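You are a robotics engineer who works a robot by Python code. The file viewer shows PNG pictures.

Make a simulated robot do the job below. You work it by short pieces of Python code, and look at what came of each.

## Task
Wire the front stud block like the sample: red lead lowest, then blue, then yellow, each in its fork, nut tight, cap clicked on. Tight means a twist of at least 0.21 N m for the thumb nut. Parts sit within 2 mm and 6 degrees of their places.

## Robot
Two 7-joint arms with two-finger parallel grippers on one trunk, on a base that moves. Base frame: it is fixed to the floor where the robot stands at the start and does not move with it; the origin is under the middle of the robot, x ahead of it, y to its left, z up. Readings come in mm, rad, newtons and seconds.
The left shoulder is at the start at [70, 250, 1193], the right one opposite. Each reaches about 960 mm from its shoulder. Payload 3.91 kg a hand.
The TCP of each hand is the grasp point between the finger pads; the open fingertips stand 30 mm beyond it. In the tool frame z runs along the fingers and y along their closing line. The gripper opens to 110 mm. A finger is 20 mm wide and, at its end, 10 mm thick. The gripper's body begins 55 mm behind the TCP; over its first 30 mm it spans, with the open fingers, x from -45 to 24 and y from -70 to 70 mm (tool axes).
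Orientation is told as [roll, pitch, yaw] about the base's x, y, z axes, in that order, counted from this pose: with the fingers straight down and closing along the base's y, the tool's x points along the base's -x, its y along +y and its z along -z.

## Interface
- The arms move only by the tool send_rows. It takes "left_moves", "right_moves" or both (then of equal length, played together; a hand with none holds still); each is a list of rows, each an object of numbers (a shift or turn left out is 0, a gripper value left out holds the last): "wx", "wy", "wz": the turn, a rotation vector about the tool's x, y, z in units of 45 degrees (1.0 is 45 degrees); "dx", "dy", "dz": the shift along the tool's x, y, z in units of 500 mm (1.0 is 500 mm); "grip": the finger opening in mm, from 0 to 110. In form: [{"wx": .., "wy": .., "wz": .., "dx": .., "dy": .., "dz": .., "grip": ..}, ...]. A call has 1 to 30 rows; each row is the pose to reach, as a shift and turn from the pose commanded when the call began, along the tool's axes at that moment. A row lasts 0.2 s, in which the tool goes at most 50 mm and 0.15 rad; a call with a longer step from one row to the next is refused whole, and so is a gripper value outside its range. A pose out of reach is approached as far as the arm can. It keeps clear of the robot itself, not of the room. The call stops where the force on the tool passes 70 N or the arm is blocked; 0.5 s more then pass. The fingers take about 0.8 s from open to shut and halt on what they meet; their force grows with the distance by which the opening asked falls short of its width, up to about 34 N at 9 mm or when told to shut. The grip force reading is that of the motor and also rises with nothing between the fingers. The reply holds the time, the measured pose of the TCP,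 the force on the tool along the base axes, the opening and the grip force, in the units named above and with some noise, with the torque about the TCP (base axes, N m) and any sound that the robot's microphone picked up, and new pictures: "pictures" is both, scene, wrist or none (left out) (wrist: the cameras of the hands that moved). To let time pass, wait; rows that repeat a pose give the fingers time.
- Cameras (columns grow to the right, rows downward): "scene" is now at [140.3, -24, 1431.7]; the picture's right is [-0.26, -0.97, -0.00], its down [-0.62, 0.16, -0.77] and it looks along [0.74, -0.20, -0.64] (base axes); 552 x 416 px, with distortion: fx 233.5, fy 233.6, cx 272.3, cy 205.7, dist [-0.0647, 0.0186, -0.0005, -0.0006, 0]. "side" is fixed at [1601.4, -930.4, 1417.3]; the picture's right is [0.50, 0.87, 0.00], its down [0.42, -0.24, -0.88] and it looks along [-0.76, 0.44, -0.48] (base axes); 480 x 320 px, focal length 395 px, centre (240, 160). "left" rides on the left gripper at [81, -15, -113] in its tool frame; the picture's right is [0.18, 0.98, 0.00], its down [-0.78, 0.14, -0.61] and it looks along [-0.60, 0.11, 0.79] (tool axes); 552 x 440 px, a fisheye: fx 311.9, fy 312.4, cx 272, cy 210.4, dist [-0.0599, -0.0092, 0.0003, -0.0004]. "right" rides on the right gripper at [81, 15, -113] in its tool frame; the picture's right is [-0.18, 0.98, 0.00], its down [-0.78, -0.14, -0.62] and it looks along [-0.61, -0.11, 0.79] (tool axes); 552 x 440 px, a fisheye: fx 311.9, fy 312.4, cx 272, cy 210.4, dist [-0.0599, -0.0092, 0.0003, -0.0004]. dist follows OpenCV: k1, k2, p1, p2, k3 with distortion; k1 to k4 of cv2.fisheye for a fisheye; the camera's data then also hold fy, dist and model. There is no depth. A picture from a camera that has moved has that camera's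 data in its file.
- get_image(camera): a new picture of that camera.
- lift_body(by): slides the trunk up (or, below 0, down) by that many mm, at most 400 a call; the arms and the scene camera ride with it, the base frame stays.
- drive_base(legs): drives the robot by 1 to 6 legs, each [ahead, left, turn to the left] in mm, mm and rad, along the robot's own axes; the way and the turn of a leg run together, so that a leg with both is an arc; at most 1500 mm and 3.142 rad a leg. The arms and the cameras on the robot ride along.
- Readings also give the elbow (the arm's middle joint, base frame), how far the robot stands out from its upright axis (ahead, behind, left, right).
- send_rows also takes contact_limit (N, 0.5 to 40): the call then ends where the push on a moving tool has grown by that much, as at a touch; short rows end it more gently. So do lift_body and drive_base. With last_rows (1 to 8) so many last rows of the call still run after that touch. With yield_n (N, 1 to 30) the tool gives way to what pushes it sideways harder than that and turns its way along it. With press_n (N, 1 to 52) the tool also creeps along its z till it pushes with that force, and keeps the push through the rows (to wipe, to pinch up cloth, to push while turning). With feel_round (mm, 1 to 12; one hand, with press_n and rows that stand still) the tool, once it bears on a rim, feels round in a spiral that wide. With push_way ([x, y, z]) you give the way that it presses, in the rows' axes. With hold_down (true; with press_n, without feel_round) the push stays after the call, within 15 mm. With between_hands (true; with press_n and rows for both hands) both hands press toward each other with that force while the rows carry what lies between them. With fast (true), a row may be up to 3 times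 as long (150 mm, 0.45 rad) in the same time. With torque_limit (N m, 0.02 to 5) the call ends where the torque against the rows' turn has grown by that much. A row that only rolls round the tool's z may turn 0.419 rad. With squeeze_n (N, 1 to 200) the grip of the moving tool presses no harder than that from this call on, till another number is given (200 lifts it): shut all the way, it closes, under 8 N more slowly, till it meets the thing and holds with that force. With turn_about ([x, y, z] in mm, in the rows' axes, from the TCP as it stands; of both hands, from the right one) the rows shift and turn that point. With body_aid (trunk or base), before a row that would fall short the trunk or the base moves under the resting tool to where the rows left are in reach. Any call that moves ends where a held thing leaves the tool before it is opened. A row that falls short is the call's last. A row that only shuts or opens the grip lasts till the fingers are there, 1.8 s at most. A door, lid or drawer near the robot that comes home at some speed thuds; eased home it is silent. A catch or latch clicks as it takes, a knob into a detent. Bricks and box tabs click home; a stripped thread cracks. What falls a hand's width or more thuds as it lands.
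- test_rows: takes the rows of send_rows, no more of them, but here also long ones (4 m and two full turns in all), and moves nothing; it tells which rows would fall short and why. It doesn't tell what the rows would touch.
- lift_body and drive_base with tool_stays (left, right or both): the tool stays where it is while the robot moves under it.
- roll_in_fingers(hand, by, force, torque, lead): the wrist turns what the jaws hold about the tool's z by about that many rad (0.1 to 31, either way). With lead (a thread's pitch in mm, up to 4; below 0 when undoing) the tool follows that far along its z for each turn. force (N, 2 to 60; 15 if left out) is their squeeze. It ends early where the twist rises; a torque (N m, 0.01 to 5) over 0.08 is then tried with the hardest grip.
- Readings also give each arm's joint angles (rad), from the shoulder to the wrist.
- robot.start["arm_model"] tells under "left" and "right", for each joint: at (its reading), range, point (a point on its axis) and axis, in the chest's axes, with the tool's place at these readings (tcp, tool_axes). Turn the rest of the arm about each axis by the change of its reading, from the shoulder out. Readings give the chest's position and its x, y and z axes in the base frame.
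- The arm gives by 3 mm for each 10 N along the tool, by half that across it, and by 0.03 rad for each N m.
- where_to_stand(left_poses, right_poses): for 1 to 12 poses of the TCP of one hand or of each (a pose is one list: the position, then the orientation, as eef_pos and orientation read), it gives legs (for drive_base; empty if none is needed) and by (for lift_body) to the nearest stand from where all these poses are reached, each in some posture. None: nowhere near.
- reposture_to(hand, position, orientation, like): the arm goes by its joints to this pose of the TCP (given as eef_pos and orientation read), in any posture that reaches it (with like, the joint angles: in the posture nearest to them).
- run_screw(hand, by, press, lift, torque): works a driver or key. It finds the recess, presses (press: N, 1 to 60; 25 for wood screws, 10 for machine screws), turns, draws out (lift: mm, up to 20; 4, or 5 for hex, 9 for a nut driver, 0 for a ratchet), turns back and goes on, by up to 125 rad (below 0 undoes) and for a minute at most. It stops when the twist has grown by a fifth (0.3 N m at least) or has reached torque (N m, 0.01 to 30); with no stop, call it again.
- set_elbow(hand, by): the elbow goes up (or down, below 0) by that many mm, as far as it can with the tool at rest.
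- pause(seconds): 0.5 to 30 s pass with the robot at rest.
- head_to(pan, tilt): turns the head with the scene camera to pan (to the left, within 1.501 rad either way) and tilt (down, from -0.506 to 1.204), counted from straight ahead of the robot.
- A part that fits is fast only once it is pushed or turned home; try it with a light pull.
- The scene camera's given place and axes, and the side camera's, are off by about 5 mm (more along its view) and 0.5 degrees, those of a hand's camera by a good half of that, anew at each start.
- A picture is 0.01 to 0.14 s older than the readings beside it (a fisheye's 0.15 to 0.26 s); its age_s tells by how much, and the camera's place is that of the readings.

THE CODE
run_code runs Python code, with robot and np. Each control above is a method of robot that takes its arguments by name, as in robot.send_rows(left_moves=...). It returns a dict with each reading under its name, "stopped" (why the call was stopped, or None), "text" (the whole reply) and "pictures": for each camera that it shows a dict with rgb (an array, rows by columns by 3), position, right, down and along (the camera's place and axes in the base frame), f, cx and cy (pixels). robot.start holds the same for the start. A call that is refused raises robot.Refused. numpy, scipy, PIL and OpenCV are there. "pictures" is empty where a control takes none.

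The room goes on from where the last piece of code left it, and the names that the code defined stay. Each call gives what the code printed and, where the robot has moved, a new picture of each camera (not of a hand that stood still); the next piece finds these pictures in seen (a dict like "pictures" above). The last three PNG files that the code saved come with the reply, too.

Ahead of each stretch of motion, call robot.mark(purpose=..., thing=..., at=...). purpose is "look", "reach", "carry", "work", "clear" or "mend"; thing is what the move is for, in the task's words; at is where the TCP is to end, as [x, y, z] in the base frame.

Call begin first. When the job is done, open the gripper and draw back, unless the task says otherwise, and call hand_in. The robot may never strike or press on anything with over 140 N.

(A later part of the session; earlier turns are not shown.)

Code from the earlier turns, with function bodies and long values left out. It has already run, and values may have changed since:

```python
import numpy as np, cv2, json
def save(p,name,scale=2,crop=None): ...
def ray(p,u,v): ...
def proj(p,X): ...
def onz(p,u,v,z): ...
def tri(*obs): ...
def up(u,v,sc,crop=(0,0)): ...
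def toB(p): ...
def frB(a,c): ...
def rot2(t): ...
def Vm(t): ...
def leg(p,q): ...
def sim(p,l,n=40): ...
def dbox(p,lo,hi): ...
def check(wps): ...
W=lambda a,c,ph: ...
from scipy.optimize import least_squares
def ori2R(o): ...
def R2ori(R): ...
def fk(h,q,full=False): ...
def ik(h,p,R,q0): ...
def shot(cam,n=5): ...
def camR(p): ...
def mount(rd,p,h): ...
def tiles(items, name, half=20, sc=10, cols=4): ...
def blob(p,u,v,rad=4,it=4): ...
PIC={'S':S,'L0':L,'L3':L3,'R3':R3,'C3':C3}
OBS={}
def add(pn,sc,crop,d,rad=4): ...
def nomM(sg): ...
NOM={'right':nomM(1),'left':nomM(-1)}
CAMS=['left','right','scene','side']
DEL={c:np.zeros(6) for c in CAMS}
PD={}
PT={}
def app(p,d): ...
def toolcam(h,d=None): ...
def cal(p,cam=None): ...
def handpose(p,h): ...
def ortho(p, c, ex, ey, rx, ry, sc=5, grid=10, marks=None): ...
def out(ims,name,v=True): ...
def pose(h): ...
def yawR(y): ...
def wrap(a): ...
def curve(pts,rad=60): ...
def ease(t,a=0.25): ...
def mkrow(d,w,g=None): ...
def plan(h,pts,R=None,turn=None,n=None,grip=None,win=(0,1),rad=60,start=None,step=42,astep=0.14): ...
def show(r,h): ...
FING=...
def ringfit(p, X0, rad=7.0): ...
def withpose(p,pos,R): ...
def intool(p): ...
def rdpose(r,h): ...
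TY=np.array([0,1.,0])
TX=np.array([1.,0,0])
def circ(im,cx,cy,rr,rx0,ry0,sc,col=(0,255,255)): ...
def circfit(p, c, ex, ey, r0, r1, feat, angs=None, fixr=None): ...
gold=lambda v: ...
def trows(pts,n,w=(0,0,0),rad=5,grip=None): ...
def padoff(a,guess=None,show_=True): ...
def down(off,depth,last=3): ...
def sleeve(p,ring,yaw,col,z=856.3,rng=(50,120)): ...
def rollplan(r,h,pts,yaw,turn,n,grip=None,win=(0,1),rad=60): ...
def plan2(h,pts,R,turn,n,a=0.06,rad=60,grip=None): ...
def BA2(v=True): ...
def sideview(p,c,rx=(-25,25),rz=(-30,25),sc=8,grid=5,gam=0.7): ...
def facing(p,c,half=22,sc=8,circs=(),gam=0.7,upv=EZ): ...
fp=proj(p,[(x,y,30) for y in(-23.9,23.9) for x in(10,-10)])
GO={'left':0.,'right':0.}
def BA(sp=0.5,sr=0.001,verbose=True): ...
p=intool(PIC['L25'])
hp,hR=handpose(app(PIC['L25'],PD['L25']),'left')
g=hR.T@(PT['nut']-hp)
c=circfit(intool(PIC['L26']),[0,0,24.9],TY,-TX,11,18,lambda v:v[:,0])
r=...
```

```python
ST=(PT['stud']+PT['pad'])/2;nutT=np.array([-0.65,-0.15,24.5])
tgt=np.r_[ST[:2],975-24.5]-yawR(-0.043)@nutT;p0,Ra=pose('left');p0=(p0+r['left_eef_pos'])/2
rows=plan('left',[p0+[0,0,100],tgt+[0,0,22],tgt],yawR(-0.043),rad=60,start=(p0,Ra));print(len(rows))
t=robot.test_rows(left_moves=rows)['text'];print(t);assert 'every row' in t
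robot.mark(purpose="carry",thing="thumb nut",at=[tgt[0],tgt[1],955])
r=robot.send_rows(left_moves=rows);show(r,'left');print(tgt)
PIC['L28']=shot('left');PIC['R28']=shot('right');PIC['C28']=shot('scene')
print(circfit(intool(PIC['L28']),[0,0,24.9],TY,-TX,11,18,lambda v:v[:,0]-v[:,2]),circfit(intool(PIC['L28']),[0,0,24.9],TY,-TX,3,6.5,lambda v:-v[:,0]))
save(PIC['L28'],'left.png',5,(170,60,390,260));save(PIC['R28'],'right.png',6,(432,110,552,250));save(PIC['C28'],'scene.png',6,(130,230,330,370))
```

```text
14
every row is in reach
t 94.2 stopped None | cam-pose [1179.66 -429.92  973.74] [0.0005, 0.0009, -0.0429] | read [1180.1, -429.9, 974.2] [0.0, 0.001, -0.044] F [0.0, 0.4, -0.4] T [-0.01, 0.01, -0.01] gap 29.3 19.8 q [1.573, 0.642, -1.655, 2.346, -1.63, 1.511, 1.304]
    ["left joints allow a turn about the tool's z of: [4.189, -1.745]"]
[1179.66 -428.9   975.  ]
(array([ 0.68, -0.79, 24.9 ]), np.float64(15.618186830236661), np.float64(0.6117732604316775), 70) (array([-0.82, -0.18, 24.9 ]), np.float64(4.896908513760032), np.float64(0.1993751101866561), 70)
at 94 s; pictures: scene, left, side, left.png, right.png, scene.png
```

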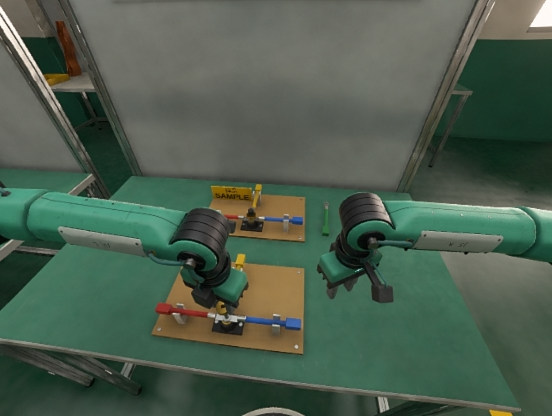

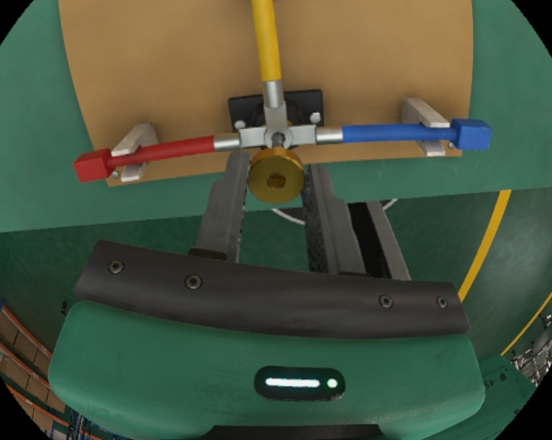

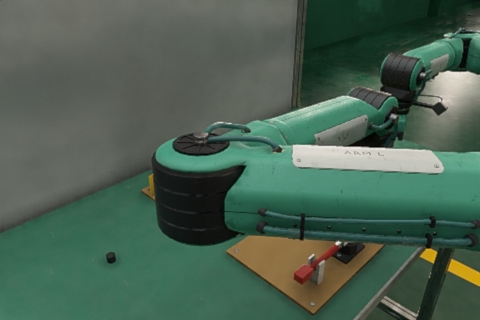

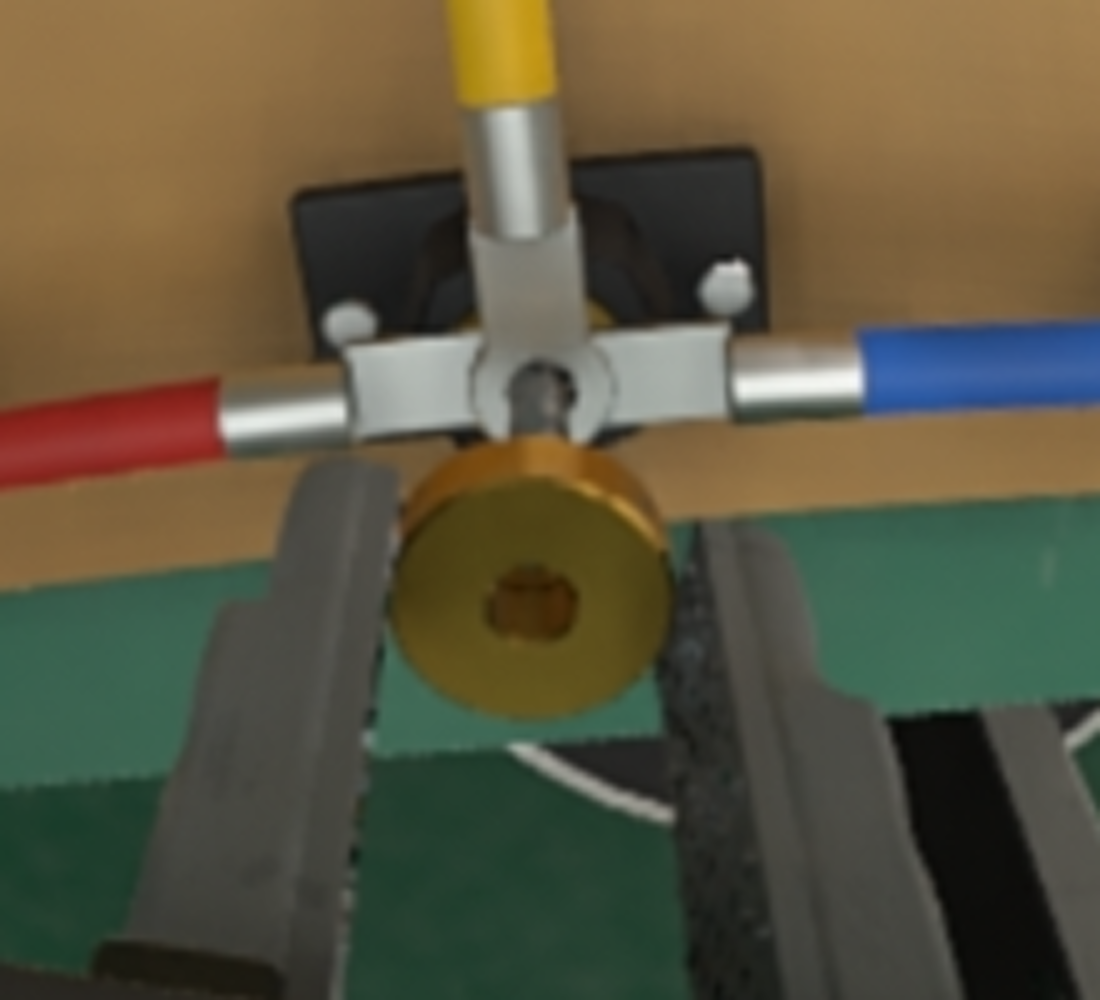

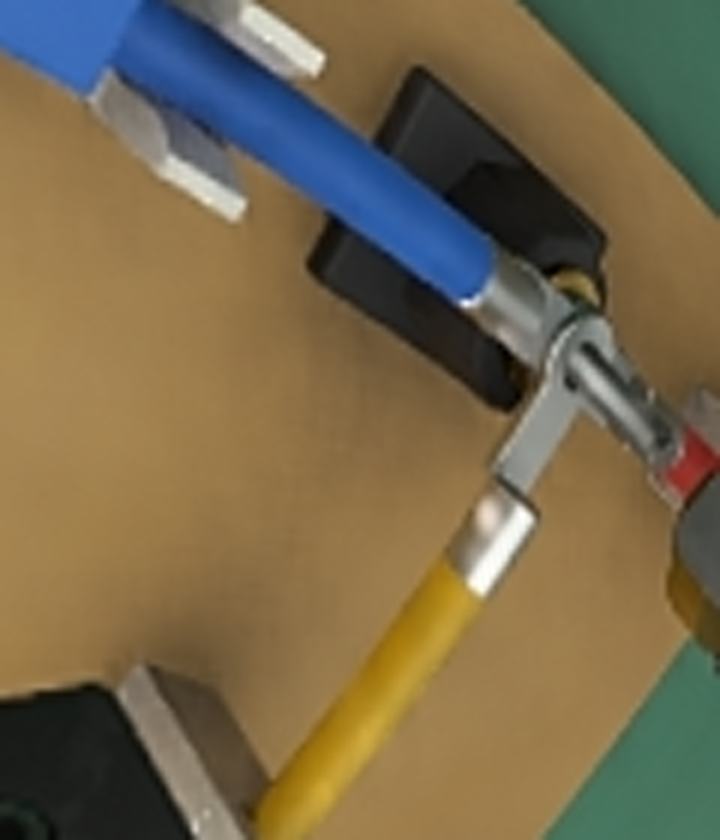

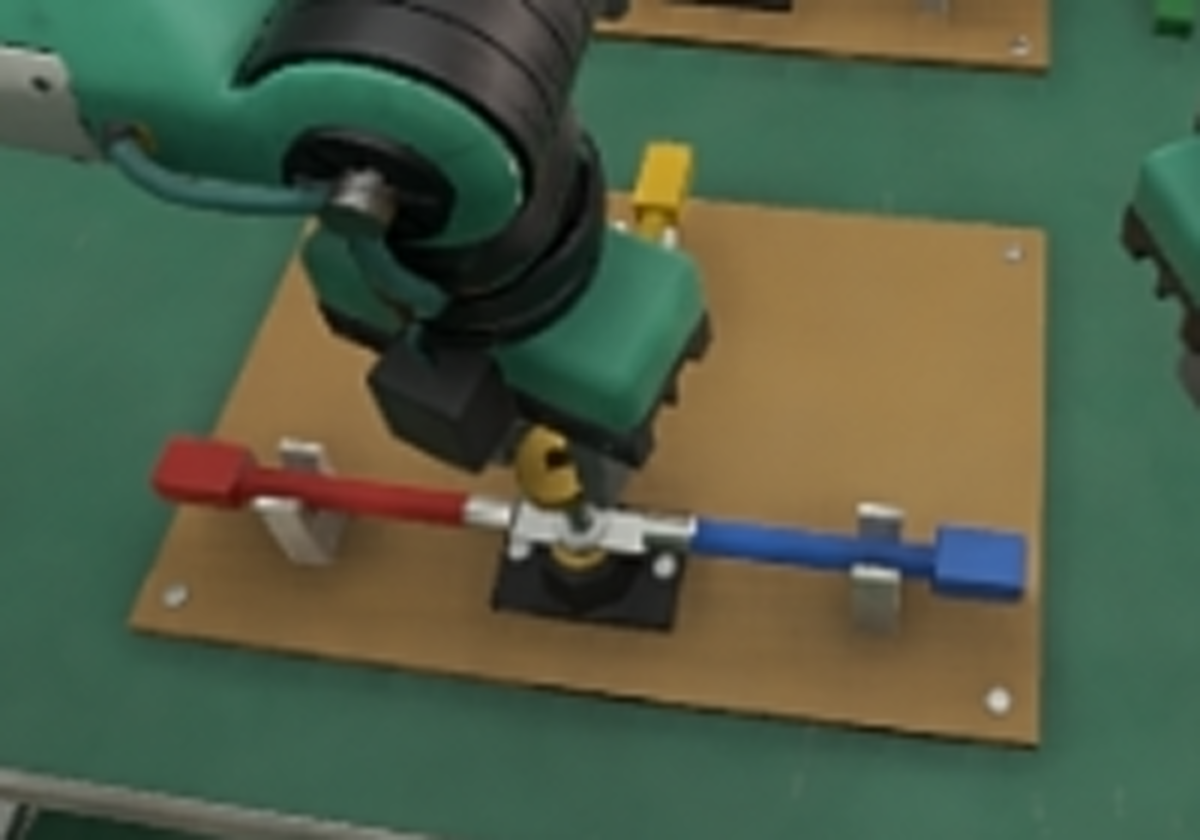

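```python
add('L28',5,(170,60),dict(bsL=(349,325),bsR=(727,290)))
OBS[('C3','bsL')]=up(382,760,5,(140,170));OBS[('L4','bsL')]=up(1326,752,3);OBS[('S','bsL')]=up(1017,764,3)
OBS[('L28','fsFL')]=blob(PIC['L28'],115,175,3.5)
add('L28',5,(170,60),dict(top=(542,389)));add('R25',5,(372,110),dict(top=(782,305)))
BA2()
for k in('bsL','bsR','top'): print(k,PT[k])
print((PT['bsL']+PT['bsR'])/2)
p=intool(PIC['L28']);hp,hR=handpose(app(PIC['L28'],PD['L28']),'left');print(hp,[hR.T@(x-hp) for x in(PT['stud'],PT['top'],PT['pad'],(PT['bsL']+PT['bsR'])/2)])
zt=hp[2]-900.3
ims=[]
for z,cs in((zt,[(0,0,4.5),(0,0,9.3)]),(hp[2]-891,[(0,0,13)]),(24.5,[(nutT[1],-nutT[0],15),(nutT[1],-nutT[0],4.6)])):
    im=ortho(p,[0,0,z],TY,-TX,(-20,20),(-20,20),12,2)
    for c in cs: circ(im,*c,-20,-20,12)
    ims.append(im)
out(ims,'o1.png',False)
ST=(PT['stud']+PT['pad'])/2
out([facing(cal(a),np.r_[ST[:2],910],32,10,circs=[(np.r_[ST[:2],z],rr) for z,rr in((900.3,9.3),(925.5,3.5))]) for a in('R25','L28')],'o2.png',False)
```

```text
L0 rms 0.13 [-0.24 -0.16  0.31] [ 0.48  0.39 -0.36]
L3 rms 0.11 [-0.2  -0.05  0.44] [-0.57 -0.18 -0.08]
L4 rms 0.39 [ 0.39 -1.07 -0.42] [1.51 0.32 0.02]
L25 rms 0.08 [0.09 0.56 0.13] [-0.45  0.08  0.37]
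L28 rms 0.22 [-0.    1.34 -1.76] [-1.45 -1.11 -1.23]
right fing [-0.21  0.44  0.23  0.28  0.19  0.18  0.29 -0.01 -0.18 -0.04 -0.35 -1.36
  0.27  0.27] 0.8494395846810464
left fing [ 0.22 -0.31  0.32  0.41 -0.04  0.24 -0.2   0.58  0.07 -0.29 -0.2  -0.11
 -0.21 -0.68] 1.1274782874667972
left [-1.09 -4.06 -0.56] [ 0.19 -7.31 -5.38] sd [0.34 0.41 0.63]
right [0.42 0.   0.24] [-1.43  0.84  2.96] sd [0.26 0.35 0.51]
scene [-3.29 -5.66 10.19] [0.65 3.28 2.39] sd [1.89 2.4  1.31]
side [2.52 1.19 1.17] [-6.74  4.91  6.2 ] sd [1.96 2.   1.82]
nut [1014.44 -732.29  865.  ] [0.56 0.52 0.81]
cap [ 955.15 -850.95  867.86] [0.71 1.42 2.41]
pad [1180.21 -429.25  890.91] [0.35 0.34 0.9 ]
stud [1180.31 -428.95  925.47] [0.37 0.36 0.84]
yring [696.21 -54.64 852.47] [0.43 0.38 0.67]
fsBL [1064.98 -623.    859.15] [0.45 0.45 0.61]
bsL [1187.55 -457.23  866.46]
bsR [1173.3  -401.27  866.46]
top [1179.75 -428.98  899.1 ]
[1180.43 -429.25  866.46]
[1179.82 -430.07  976.07] [array([-0.41,  1.18, 50.6 ]), array([ 0.18,  1.15, 76.97]), array([-0.28,  0.91, 85.16]), array([ -0.48,   0.93, 109.62])]
at 94 s; pictures: o1.png, o2.png
```

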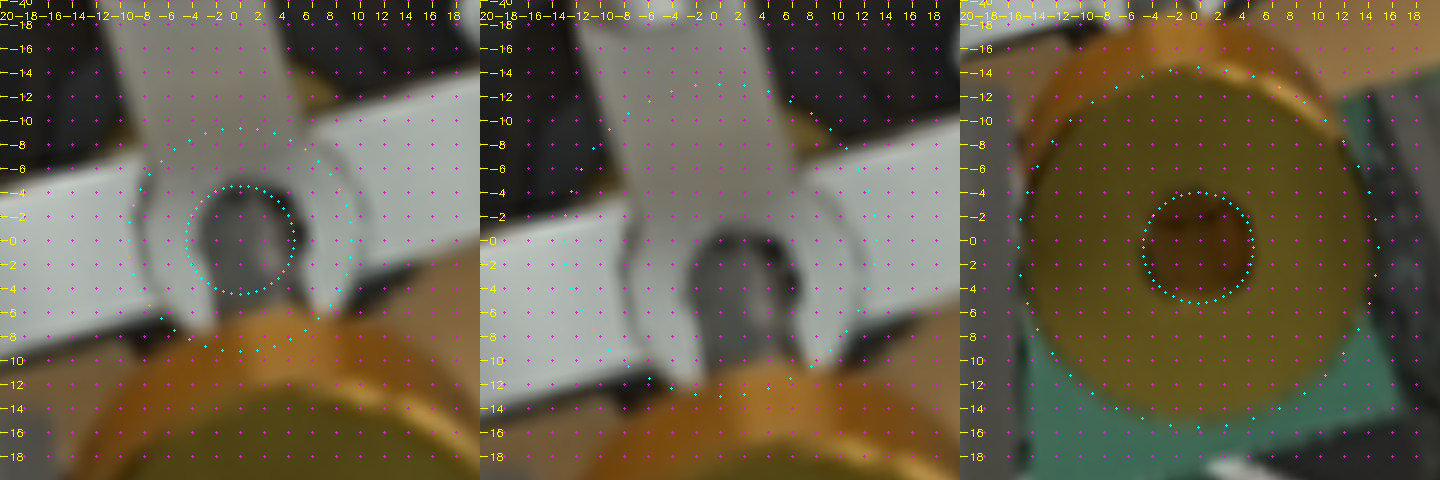

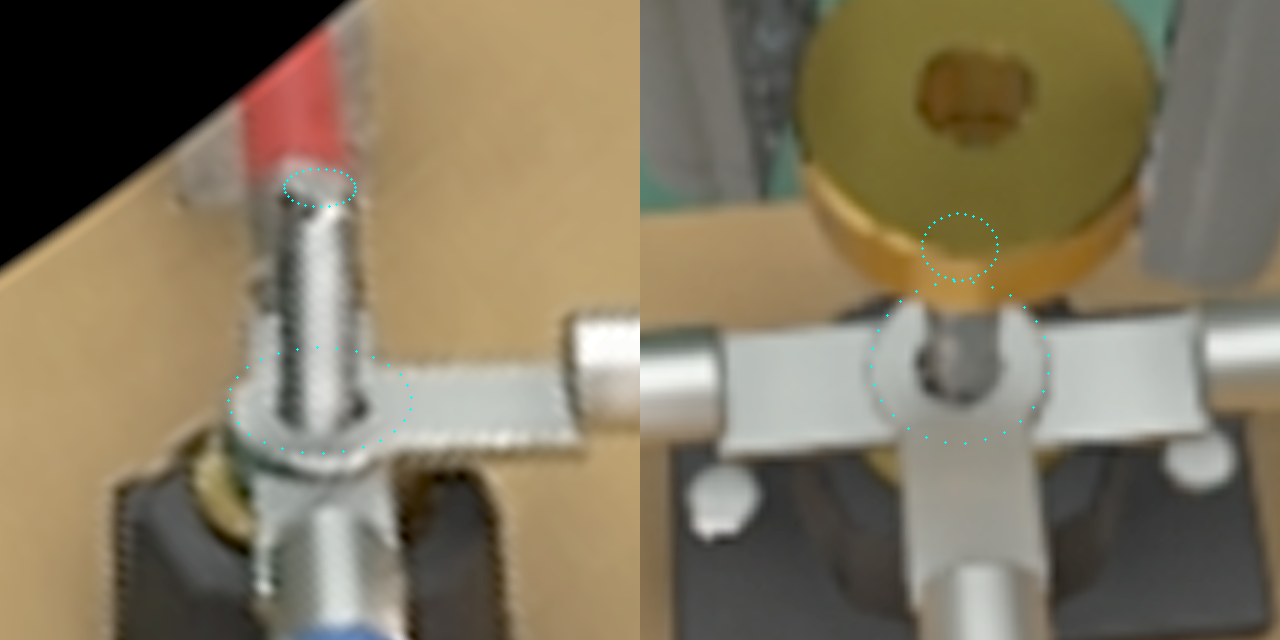

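```python
rows=[mkrow([0,1.3,z],[0,0,0]) for z in [3,7]+list(np.arange(9,35,2.))]
r=robot.send_rows(left_moves=rows,contact_limit=4);show(r,'left')
def look(tag):
    PIC['L'+tag]=shot('left');PIC['R'+tag]=shot('right');PIC['C'+tag]=shot('scene')
    ims=[facing(cal(PIC[a+tag]),np.r_[ST[:2],918],36,6.5,circs=[(np.r_[ST[:2],z],rr) for z,rr in((925.5,3.5),)]) for a in'RLC']
    out(ims,'o2.png',False)
    p=intool(PIC['L'+tag]);im=ortho(p,[0,0,24.5],TY,-TX,(-35,35),(-35,22),10,5);circ(im,nutT[1],-nutT[0],15,-35,-35,10);circ(im,nutT[1],-nutT[0],4.6,-35,-35,10);out([im],'o1.png')
look('29')
```

```text
t 98.0 stopped stopped in row 15 (left hand): the force on the tool changed by as much as was asked; the commanded pose now lies on the row's line, as far along as the tool got | cam-pose [1179.13 -428.37  943.37] [-0.0044, -0.0017, -0.0439] | read [1178.9, -427.4, 943.9] [-0.005, -0.001, -0.044] F [0.9, -1.8, -0.2] T [-0.08, -0.02, 0.03] gap 29.3 19.4 q [1.538, 0.634, -1.712, 2.335, -1.705, 1.477, 1.311]
    ["left joints allow a turn about the tool's z of: [4.189, -1.745]", "stopped in row 15 (left hand): the force on the tool changed by as much as was asked; the commanded pose now lies on the row's line, as far along as the tool got"]
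at 98 s; pictures: scene, left, side, o2.png, o1.png
```

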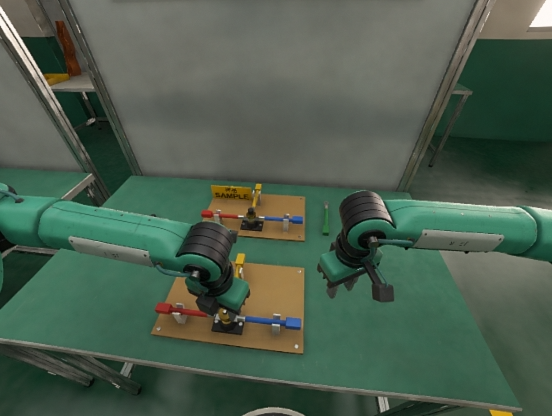

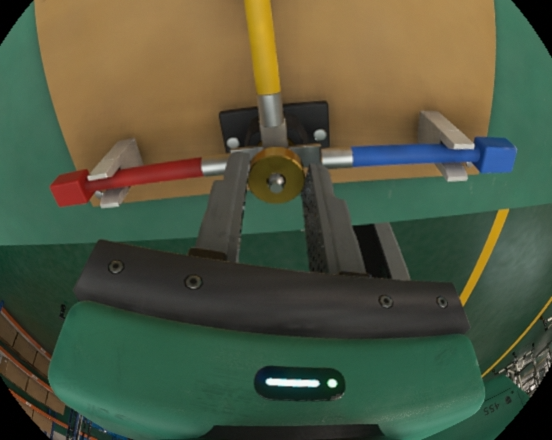

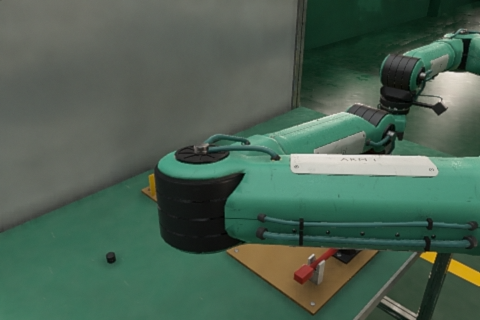

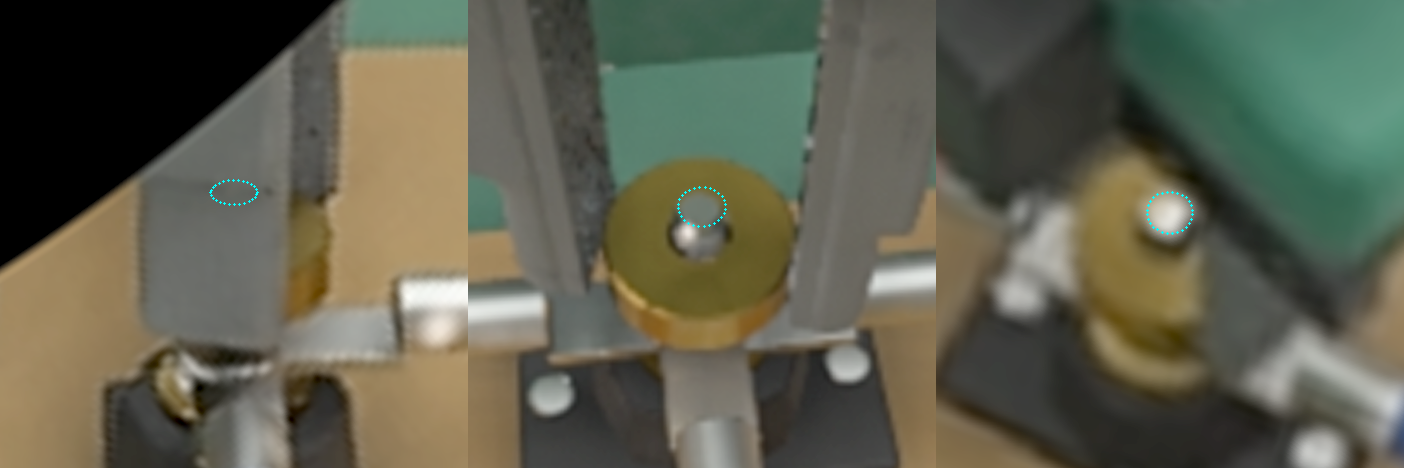

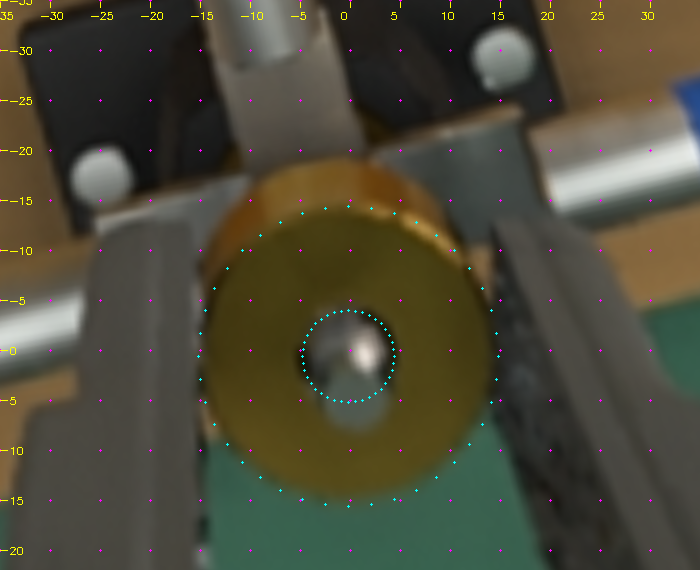

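```python
robot.mark(purpose="work",thing="thumb nut",at=[ST[0],ST[1],940.5])
r=robot.roll_in_fingers(hand='left',by=12.4,force=15,torque=0.32,lead=1.25);show(r,'left')
look('30')
```

```text
t 124.0 stopped None | cam-pose [1181.02 -426.86  941.65] [-0.0039, 0.0087, -3.0277] | read [1180.5, -427.2, 941.9] [-0.001, 0.009, -3.026] F [1.0, -0.2, 0.8] T [0.0, -0.02, 0.0] gap 44.9 0.0 q [1.319, 0.642, -1.496, 2.335, -1.763, 1.653, -1.707]
    ['left_mean force: [-0.1, -0.53, -0.29]', 'right_mean force: [0.32, -0.3, 0.25]', 'fingers rolled: 12.392', 'strokes: 5']
at 124 s; pictures: scene, left, side, o2.png, o1.png
```

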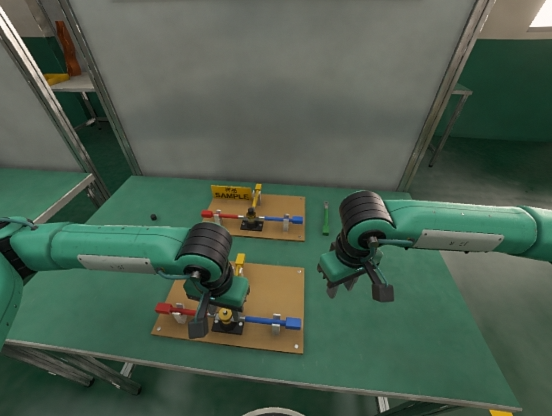

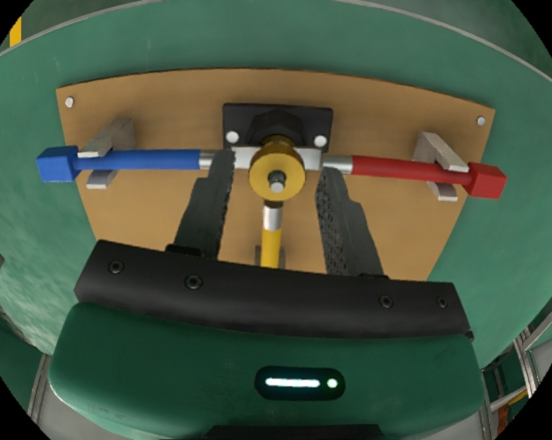

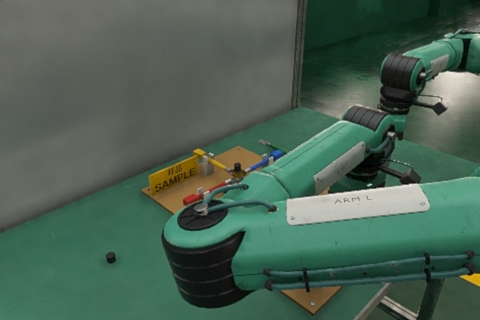

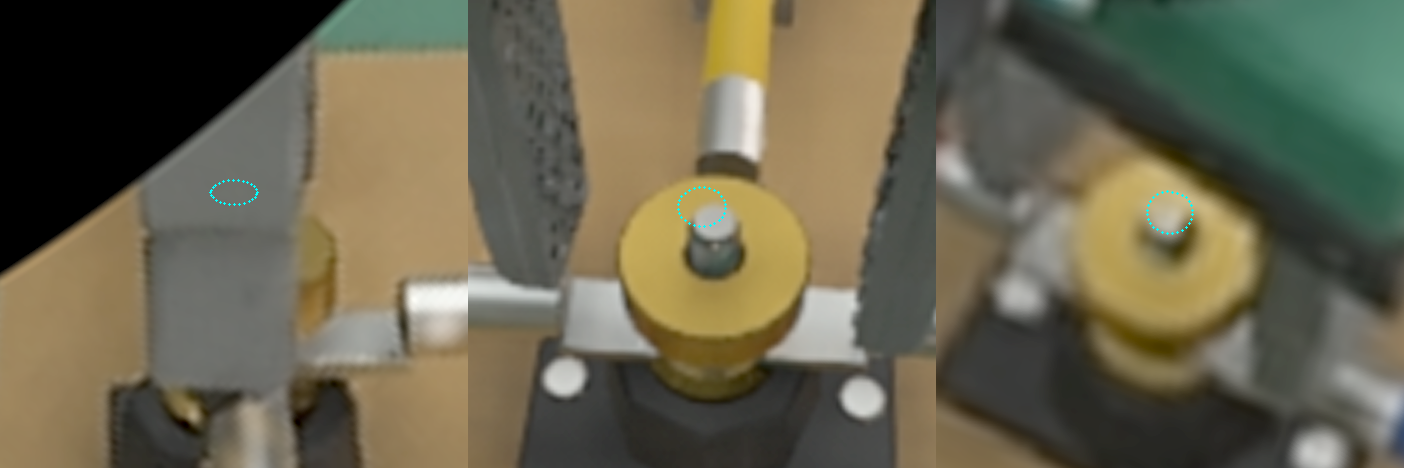

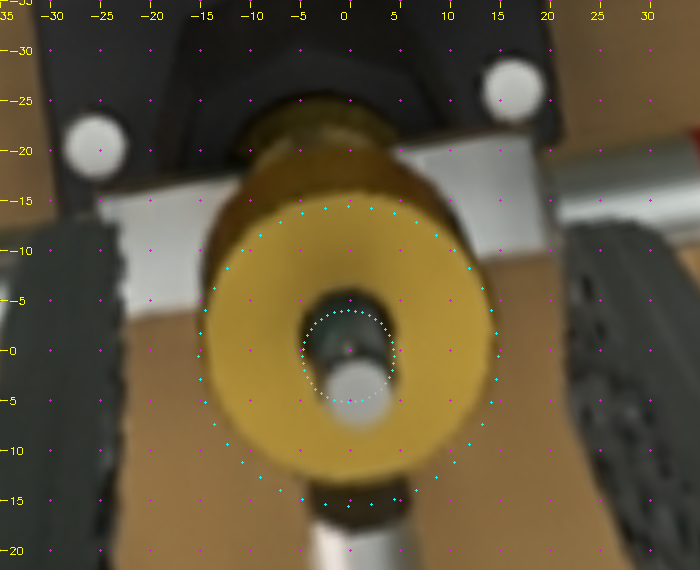

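```python
r=robot.roll_in_fingers(hand='left',by=9.0,force=15,torque=0.32,lead=1.25);show(r,'left')
look('31')
```

```text
t 147.2 stopped None | cam-pose [1180.76 -429.22  941.  ] [0.0007, 0.0202, -2.6003] | read [1179.7, -428.6, 941.6] [-0.002, 0.016, -2.599] F [0.4, 0.6, -0.5] T [0.0, 0.01, -0.02] gap 44.9 0.0 q [1.225, 0.637, -1.401, 2.33, -1.787, 1.726, -1.304]
    ['left_mean force: [0.4, -0.64, -0.09]', 'right_mean force: [-0.19, -0.39, 0.46]', 'fingers rolled: 9.006', 'strokes: 4']
at 147 s; pictures: scene, left, side, o2.png, o1.png
```

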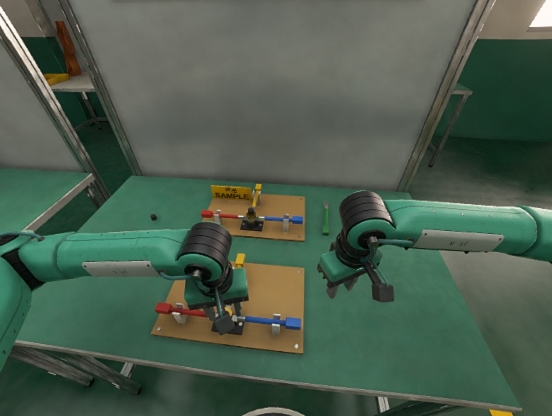

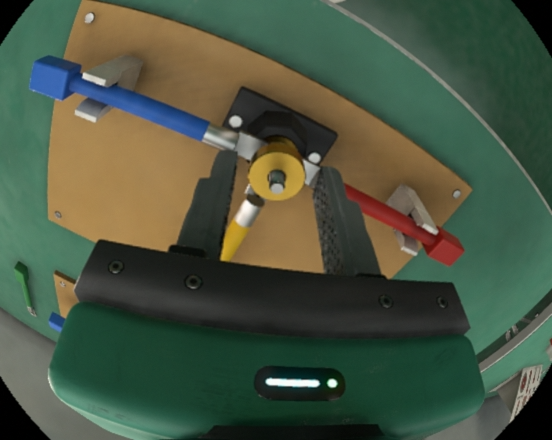

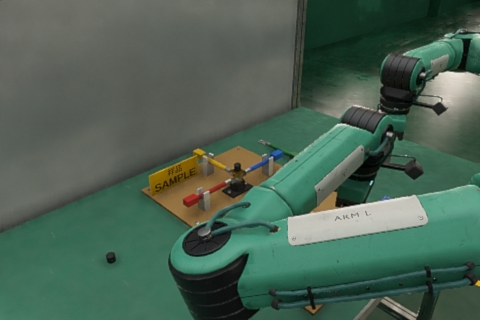

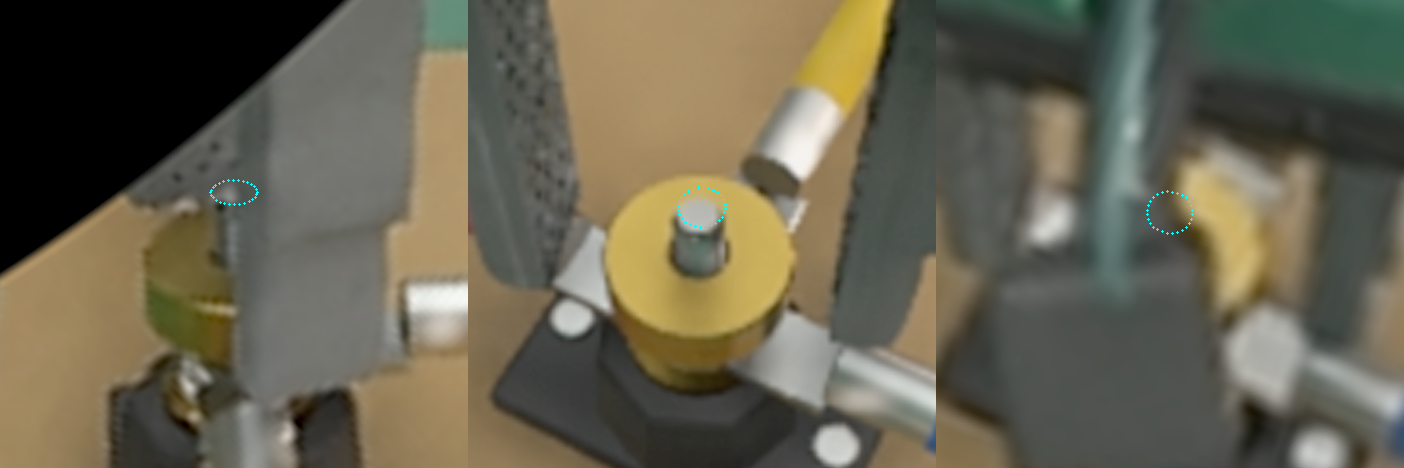

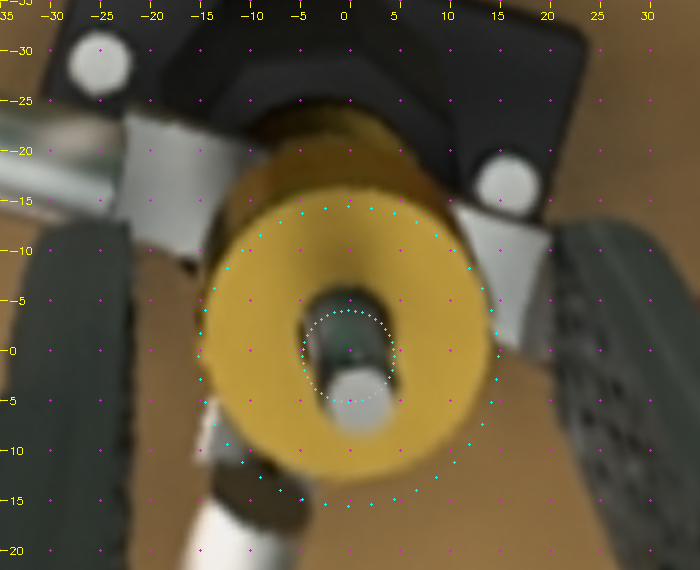

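```python
def pnp(a,obs,prior=True):
    p=PIC[a];X=[PT[k] for k in obs];U=np.array(list(obs.values()))
    o=least_squares(lambda d:np.r_[(proj(app(p,DEL[p['cam']]+d),X)-U).ravel()/0.35,d/np.repeat([1.5,.003],3)],np.zeros(6),x_scale=np.repeat([1,.002],3))
    PD[a]=o.x;return np.round(o.fun[:-6]*0.35,2)
for a in('L30','L31'):
    p=cal(PIC[a]);obs={}
    for k in('fsFR','fsFL'): obs[k]=blob(PIC[a],*proj(p,PT[k]),7.5,8)
    for k in('bsL','bsR'): obs[k]=proj(p,circfit(p,PT[k],TX,TY,1,7,lambda v:v[:,1])[0])
    obs['stud']=proj(p,circfit(p,onz(p,277,187,PT['stud'][2]),TX,TY,1.5,4.5,lambda v:v[:,2])[0])
    print(a,pnp(a,obs));hp,hR=handpose(app(PIC[a],PD[a]),'left');print(hp,R2ori(hR)*1000)
    p=cal(a);c=circfit(p,np.r_[ST[:2],915],TX,TY,12,17,lambda v:v[:,0]-v[:,2]);o,d=ray(p,*proj(p,c[0]));k=((ST-o)[:2]@d[:2])/(d[:2]@d[:2]);X=o+k*d
    print('nut top',X,c[1],'in tool',hR.T@(X-hp))
print(r['left_elbow'])
print('yellow barrel',tri((cal('R25'),*up(733,415,5,(372,110))),(cal('L30'),273,207.5),(cal('L28'),*up(522,238,5,(170,60)))))
out([np.hstack([facing(cal(a),np.r_[(PT['ssFL']+PT['pad']-PT['fsFL'])[:2],915],30,7,circs=[(np.r_[(PT['ssFL']+PT['pad']-PT['fsFL'])[:2],z],rr) for z,rr in((915.5,14.5),(933.5,6))]) for a in('L4','L3','R3')]),np.hstack([facing(cal(a),np.r_[ST[:2],915],30,7,circs=[(np.r_[ST[:2],915.5],14.5)]) for a in('R31','L31','L30')])],'o1.png')
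```

```text
L30 [-0.02 -0.52 -0.39 -0.41  0.32  0.02  0.49  0.12 -0.4   0.53]
[1179.23 -429.47  941.25] [   -2.04    10.23 -3028.98]
nut top [1180.29 -429.18  916.01] 14.505709873427659 in tool [ 0.83 -0.12 25.26]
L31 [ 0.01 -0.28 -0.17 -0.53  0.12  0.31  0.5   0.12 -0.45  0.17]
[1178.97 -430.29  939.58] [    0.25    21.48 -2600.81]
nut top [1180.32 -429.16  914.44] 14.399393673521404 in tool [ 1.2  -0.28 25.17]
[1300.5, -776.7, 1081.4]
yellow barrel (array([1155.5 , -434.53,  905.58]), [1.41, 1.37, 1.15])
at 147 s; pictures: o1.png
```

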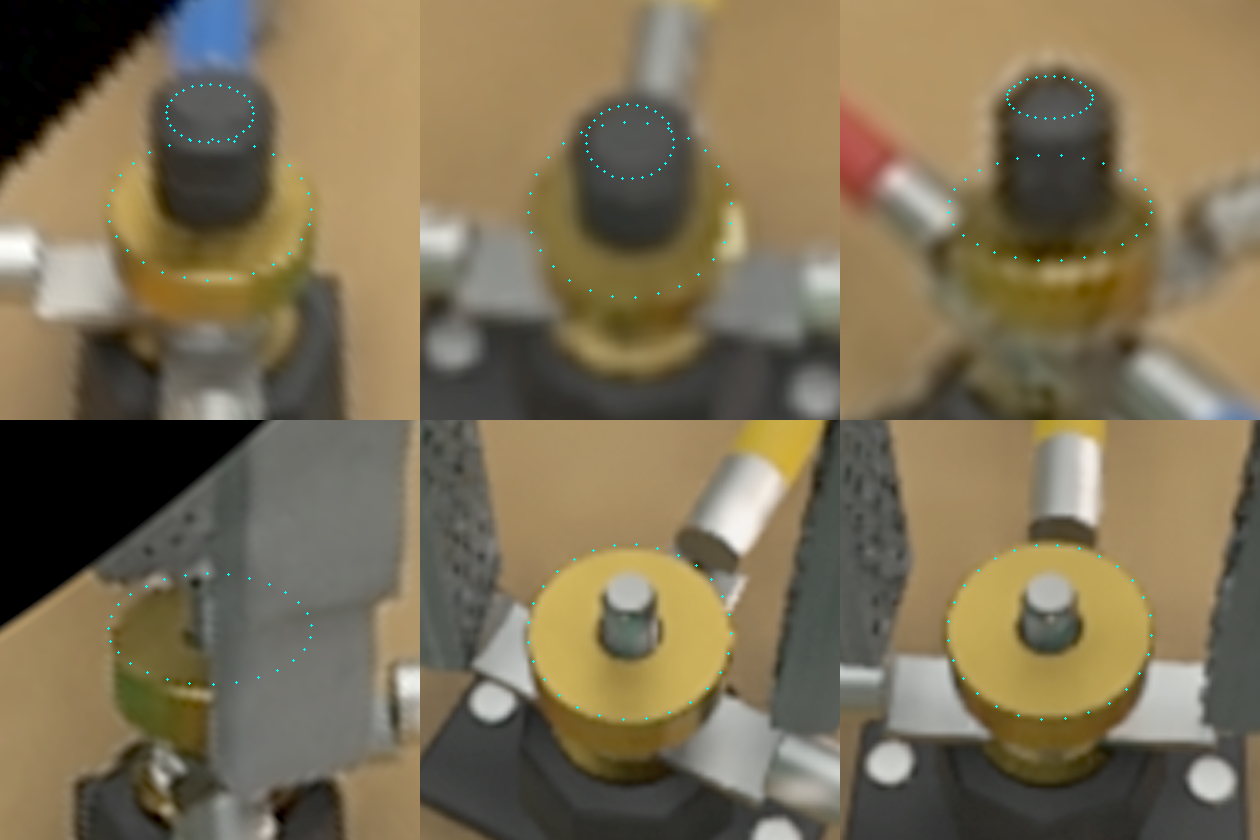

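```python
r=robot.roll_in_fingers(hand='left',by=5.5,force=15,torque=0.32,lead=1.25);show(r,'left')
look('32')
```

```text
t 164.7 stopped None | cam-pose [1181.23 -428.1   940.07] [0.0067, 0.0128, -1.8204] | read [1180.0, -428.1, 941.4] [0.007, 0.014, -1.818] F [-0.1, -0.9, 0.3] T [0.03, -0.02, 0.01] gap 44.8 0.1 q [1.154, 0.625, -1.33, 2.334, -1.815, 1.782, -0.536]
    ['left_mean force: [0.14, -0.01, -0.34]', 'right_mean force: [-0.34, -0.19, -0.1]', 'fingers rolled: 5.498', 'strokes: 3']
at 165 s; pictures: scene, left, side, o2.png, o1.png
```

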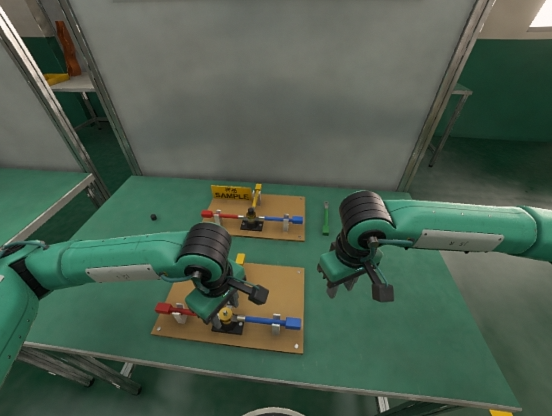

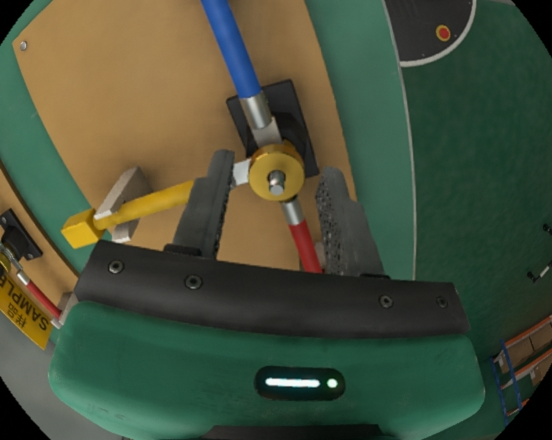

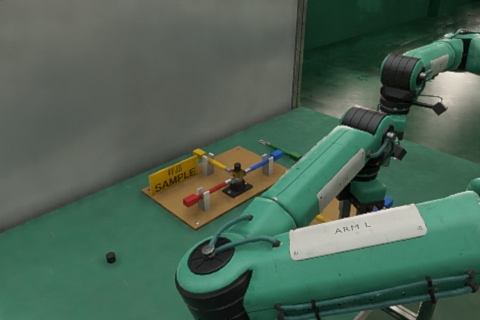

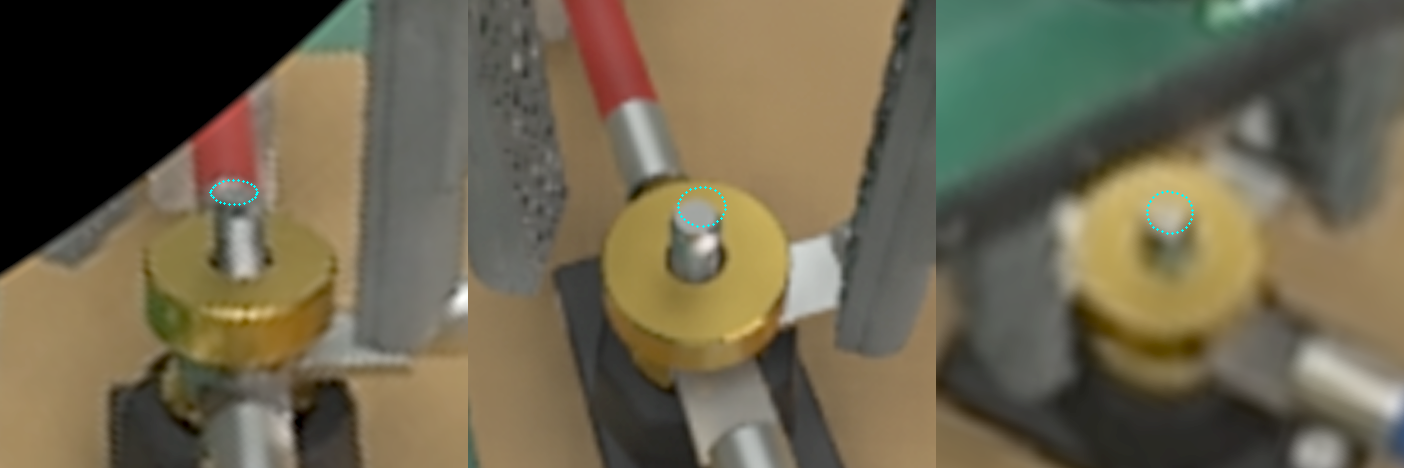

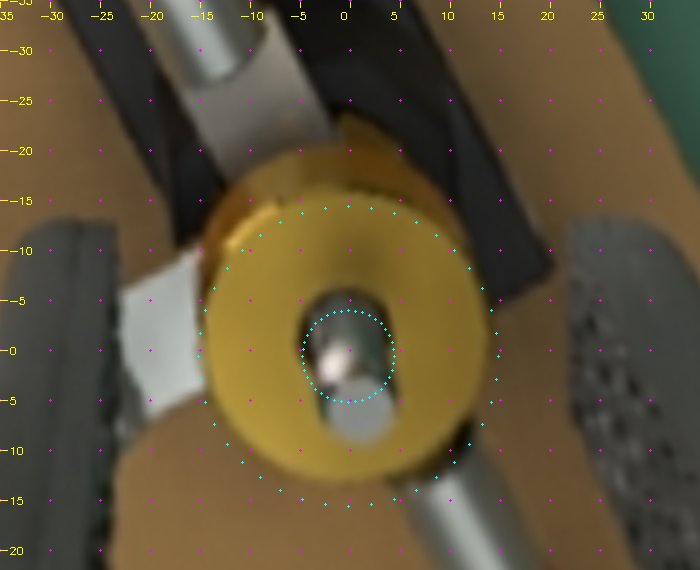

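```python
def nutz(a,ks,su=(277,188)):
    p=cal(PIC[a]);obs={}
    for k in ks: obs[k]=blob(PIC[a],*proj(p,PT[k]),7.5,8) if k[0]=='f' else proj(p,circfit(p,PT[k],TX,TY,1,7,lambda v:v[:,1])[0])
    obs['stud']=proj(p,circfit(p,onz(p,*su,PT['stud'][2]),TX,TY,1.5,4.5,lambda v:v[:,2])[0])
    print(a,pnp(a,obs));hp,hR=handpose(app(PIC[a],PD[a]),'left');print(hp,R2ori(hR)*1000)
    p=cal(a);c=circfit(p,np.r_[ST[:2],914],TX,TY,12.5,16.5,lambda v:v[:,0]-v[:,2]);o,d=ray(p,*proj(p,c[0]));k=((ST-o)[:2]@d[:2])/(d[:2]@d[:2]);X=o+k*d
    print('nut top',X,c[1:],'in tool',hR.T@(X-hp))
nutz('L32',['fsBR'])
print(pnp('R32',{'fsFR':blob(PIC['R32'],*proj(cal(PIC['R32']),PT['fsFR']),7.5,8),'fsBL':blob(PIC['R32'],*proj(cal(PIC['R32']),PT['fsBL']),3.2,8)}))
out([sideview(cal(a),np.r_[ST[:2],900],(-22,48),(-32,16),10,5) for a in('R25','R32')],'o1.png',False)
```

```text
L32 [ 0.02  0.13 -0.01 -0.03]
[1180.22 -429.73  939.91] [    5.98    11.45 -1818.43]
nut top [1180.3  -429.1   913.25] (np.float64(14.66884781017506), np.float64(0.12607923636983553), 59) in tool [ 0.32 -0.24 26.67]
[ 0.49  0.03 -0.89 -0.45]
at 165 s; pictures: o1.png
```

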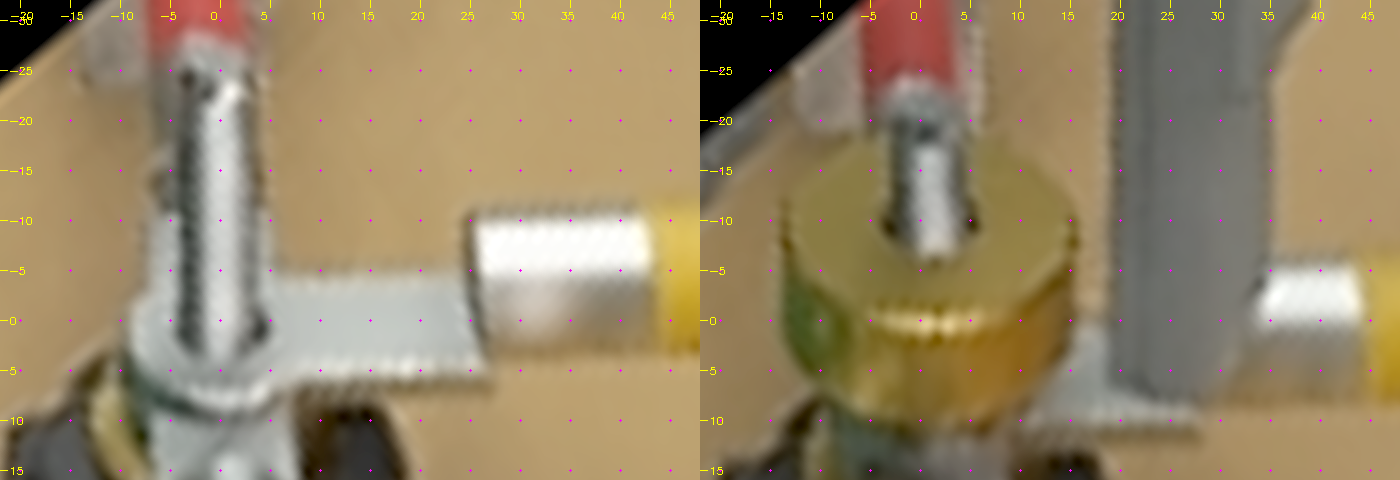

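```python
PD.pop('R32')
r=robot.roll_in_fingers(hand='left',by=6.3,force=15,torque=0.32,lead=0.4);show(r,'left')
look('33')
```

```text
t 187.0 stopped the twist at the wrist rose to the torque asked for | cam-pose [1178.91 -427.6   939.5 ] [0.0181, 0.0085, -0.8291] | read [1180.2, -428.6, 939.8] [0.017, 0.008, -0.828] F [0.1, -0.1, -0.4] T [-0.01, -0.02, -0.03] gap 44.8 0.0 q [1.068, 0.609, -1.243, 2.334, -1.848, 1.848, 0.429]
    ['left_mean force: [-0.01, -0.02, -0.22]', 'right_mean force: [-0.05, -0.13, 0.01]', 'fingers rolled: 3.159', 'strokes: 5', 'stopped: the twist at the wrist rose to the torque asked for']
at 187 s; pictures: scene, left, side, o2.png, o1.png
```

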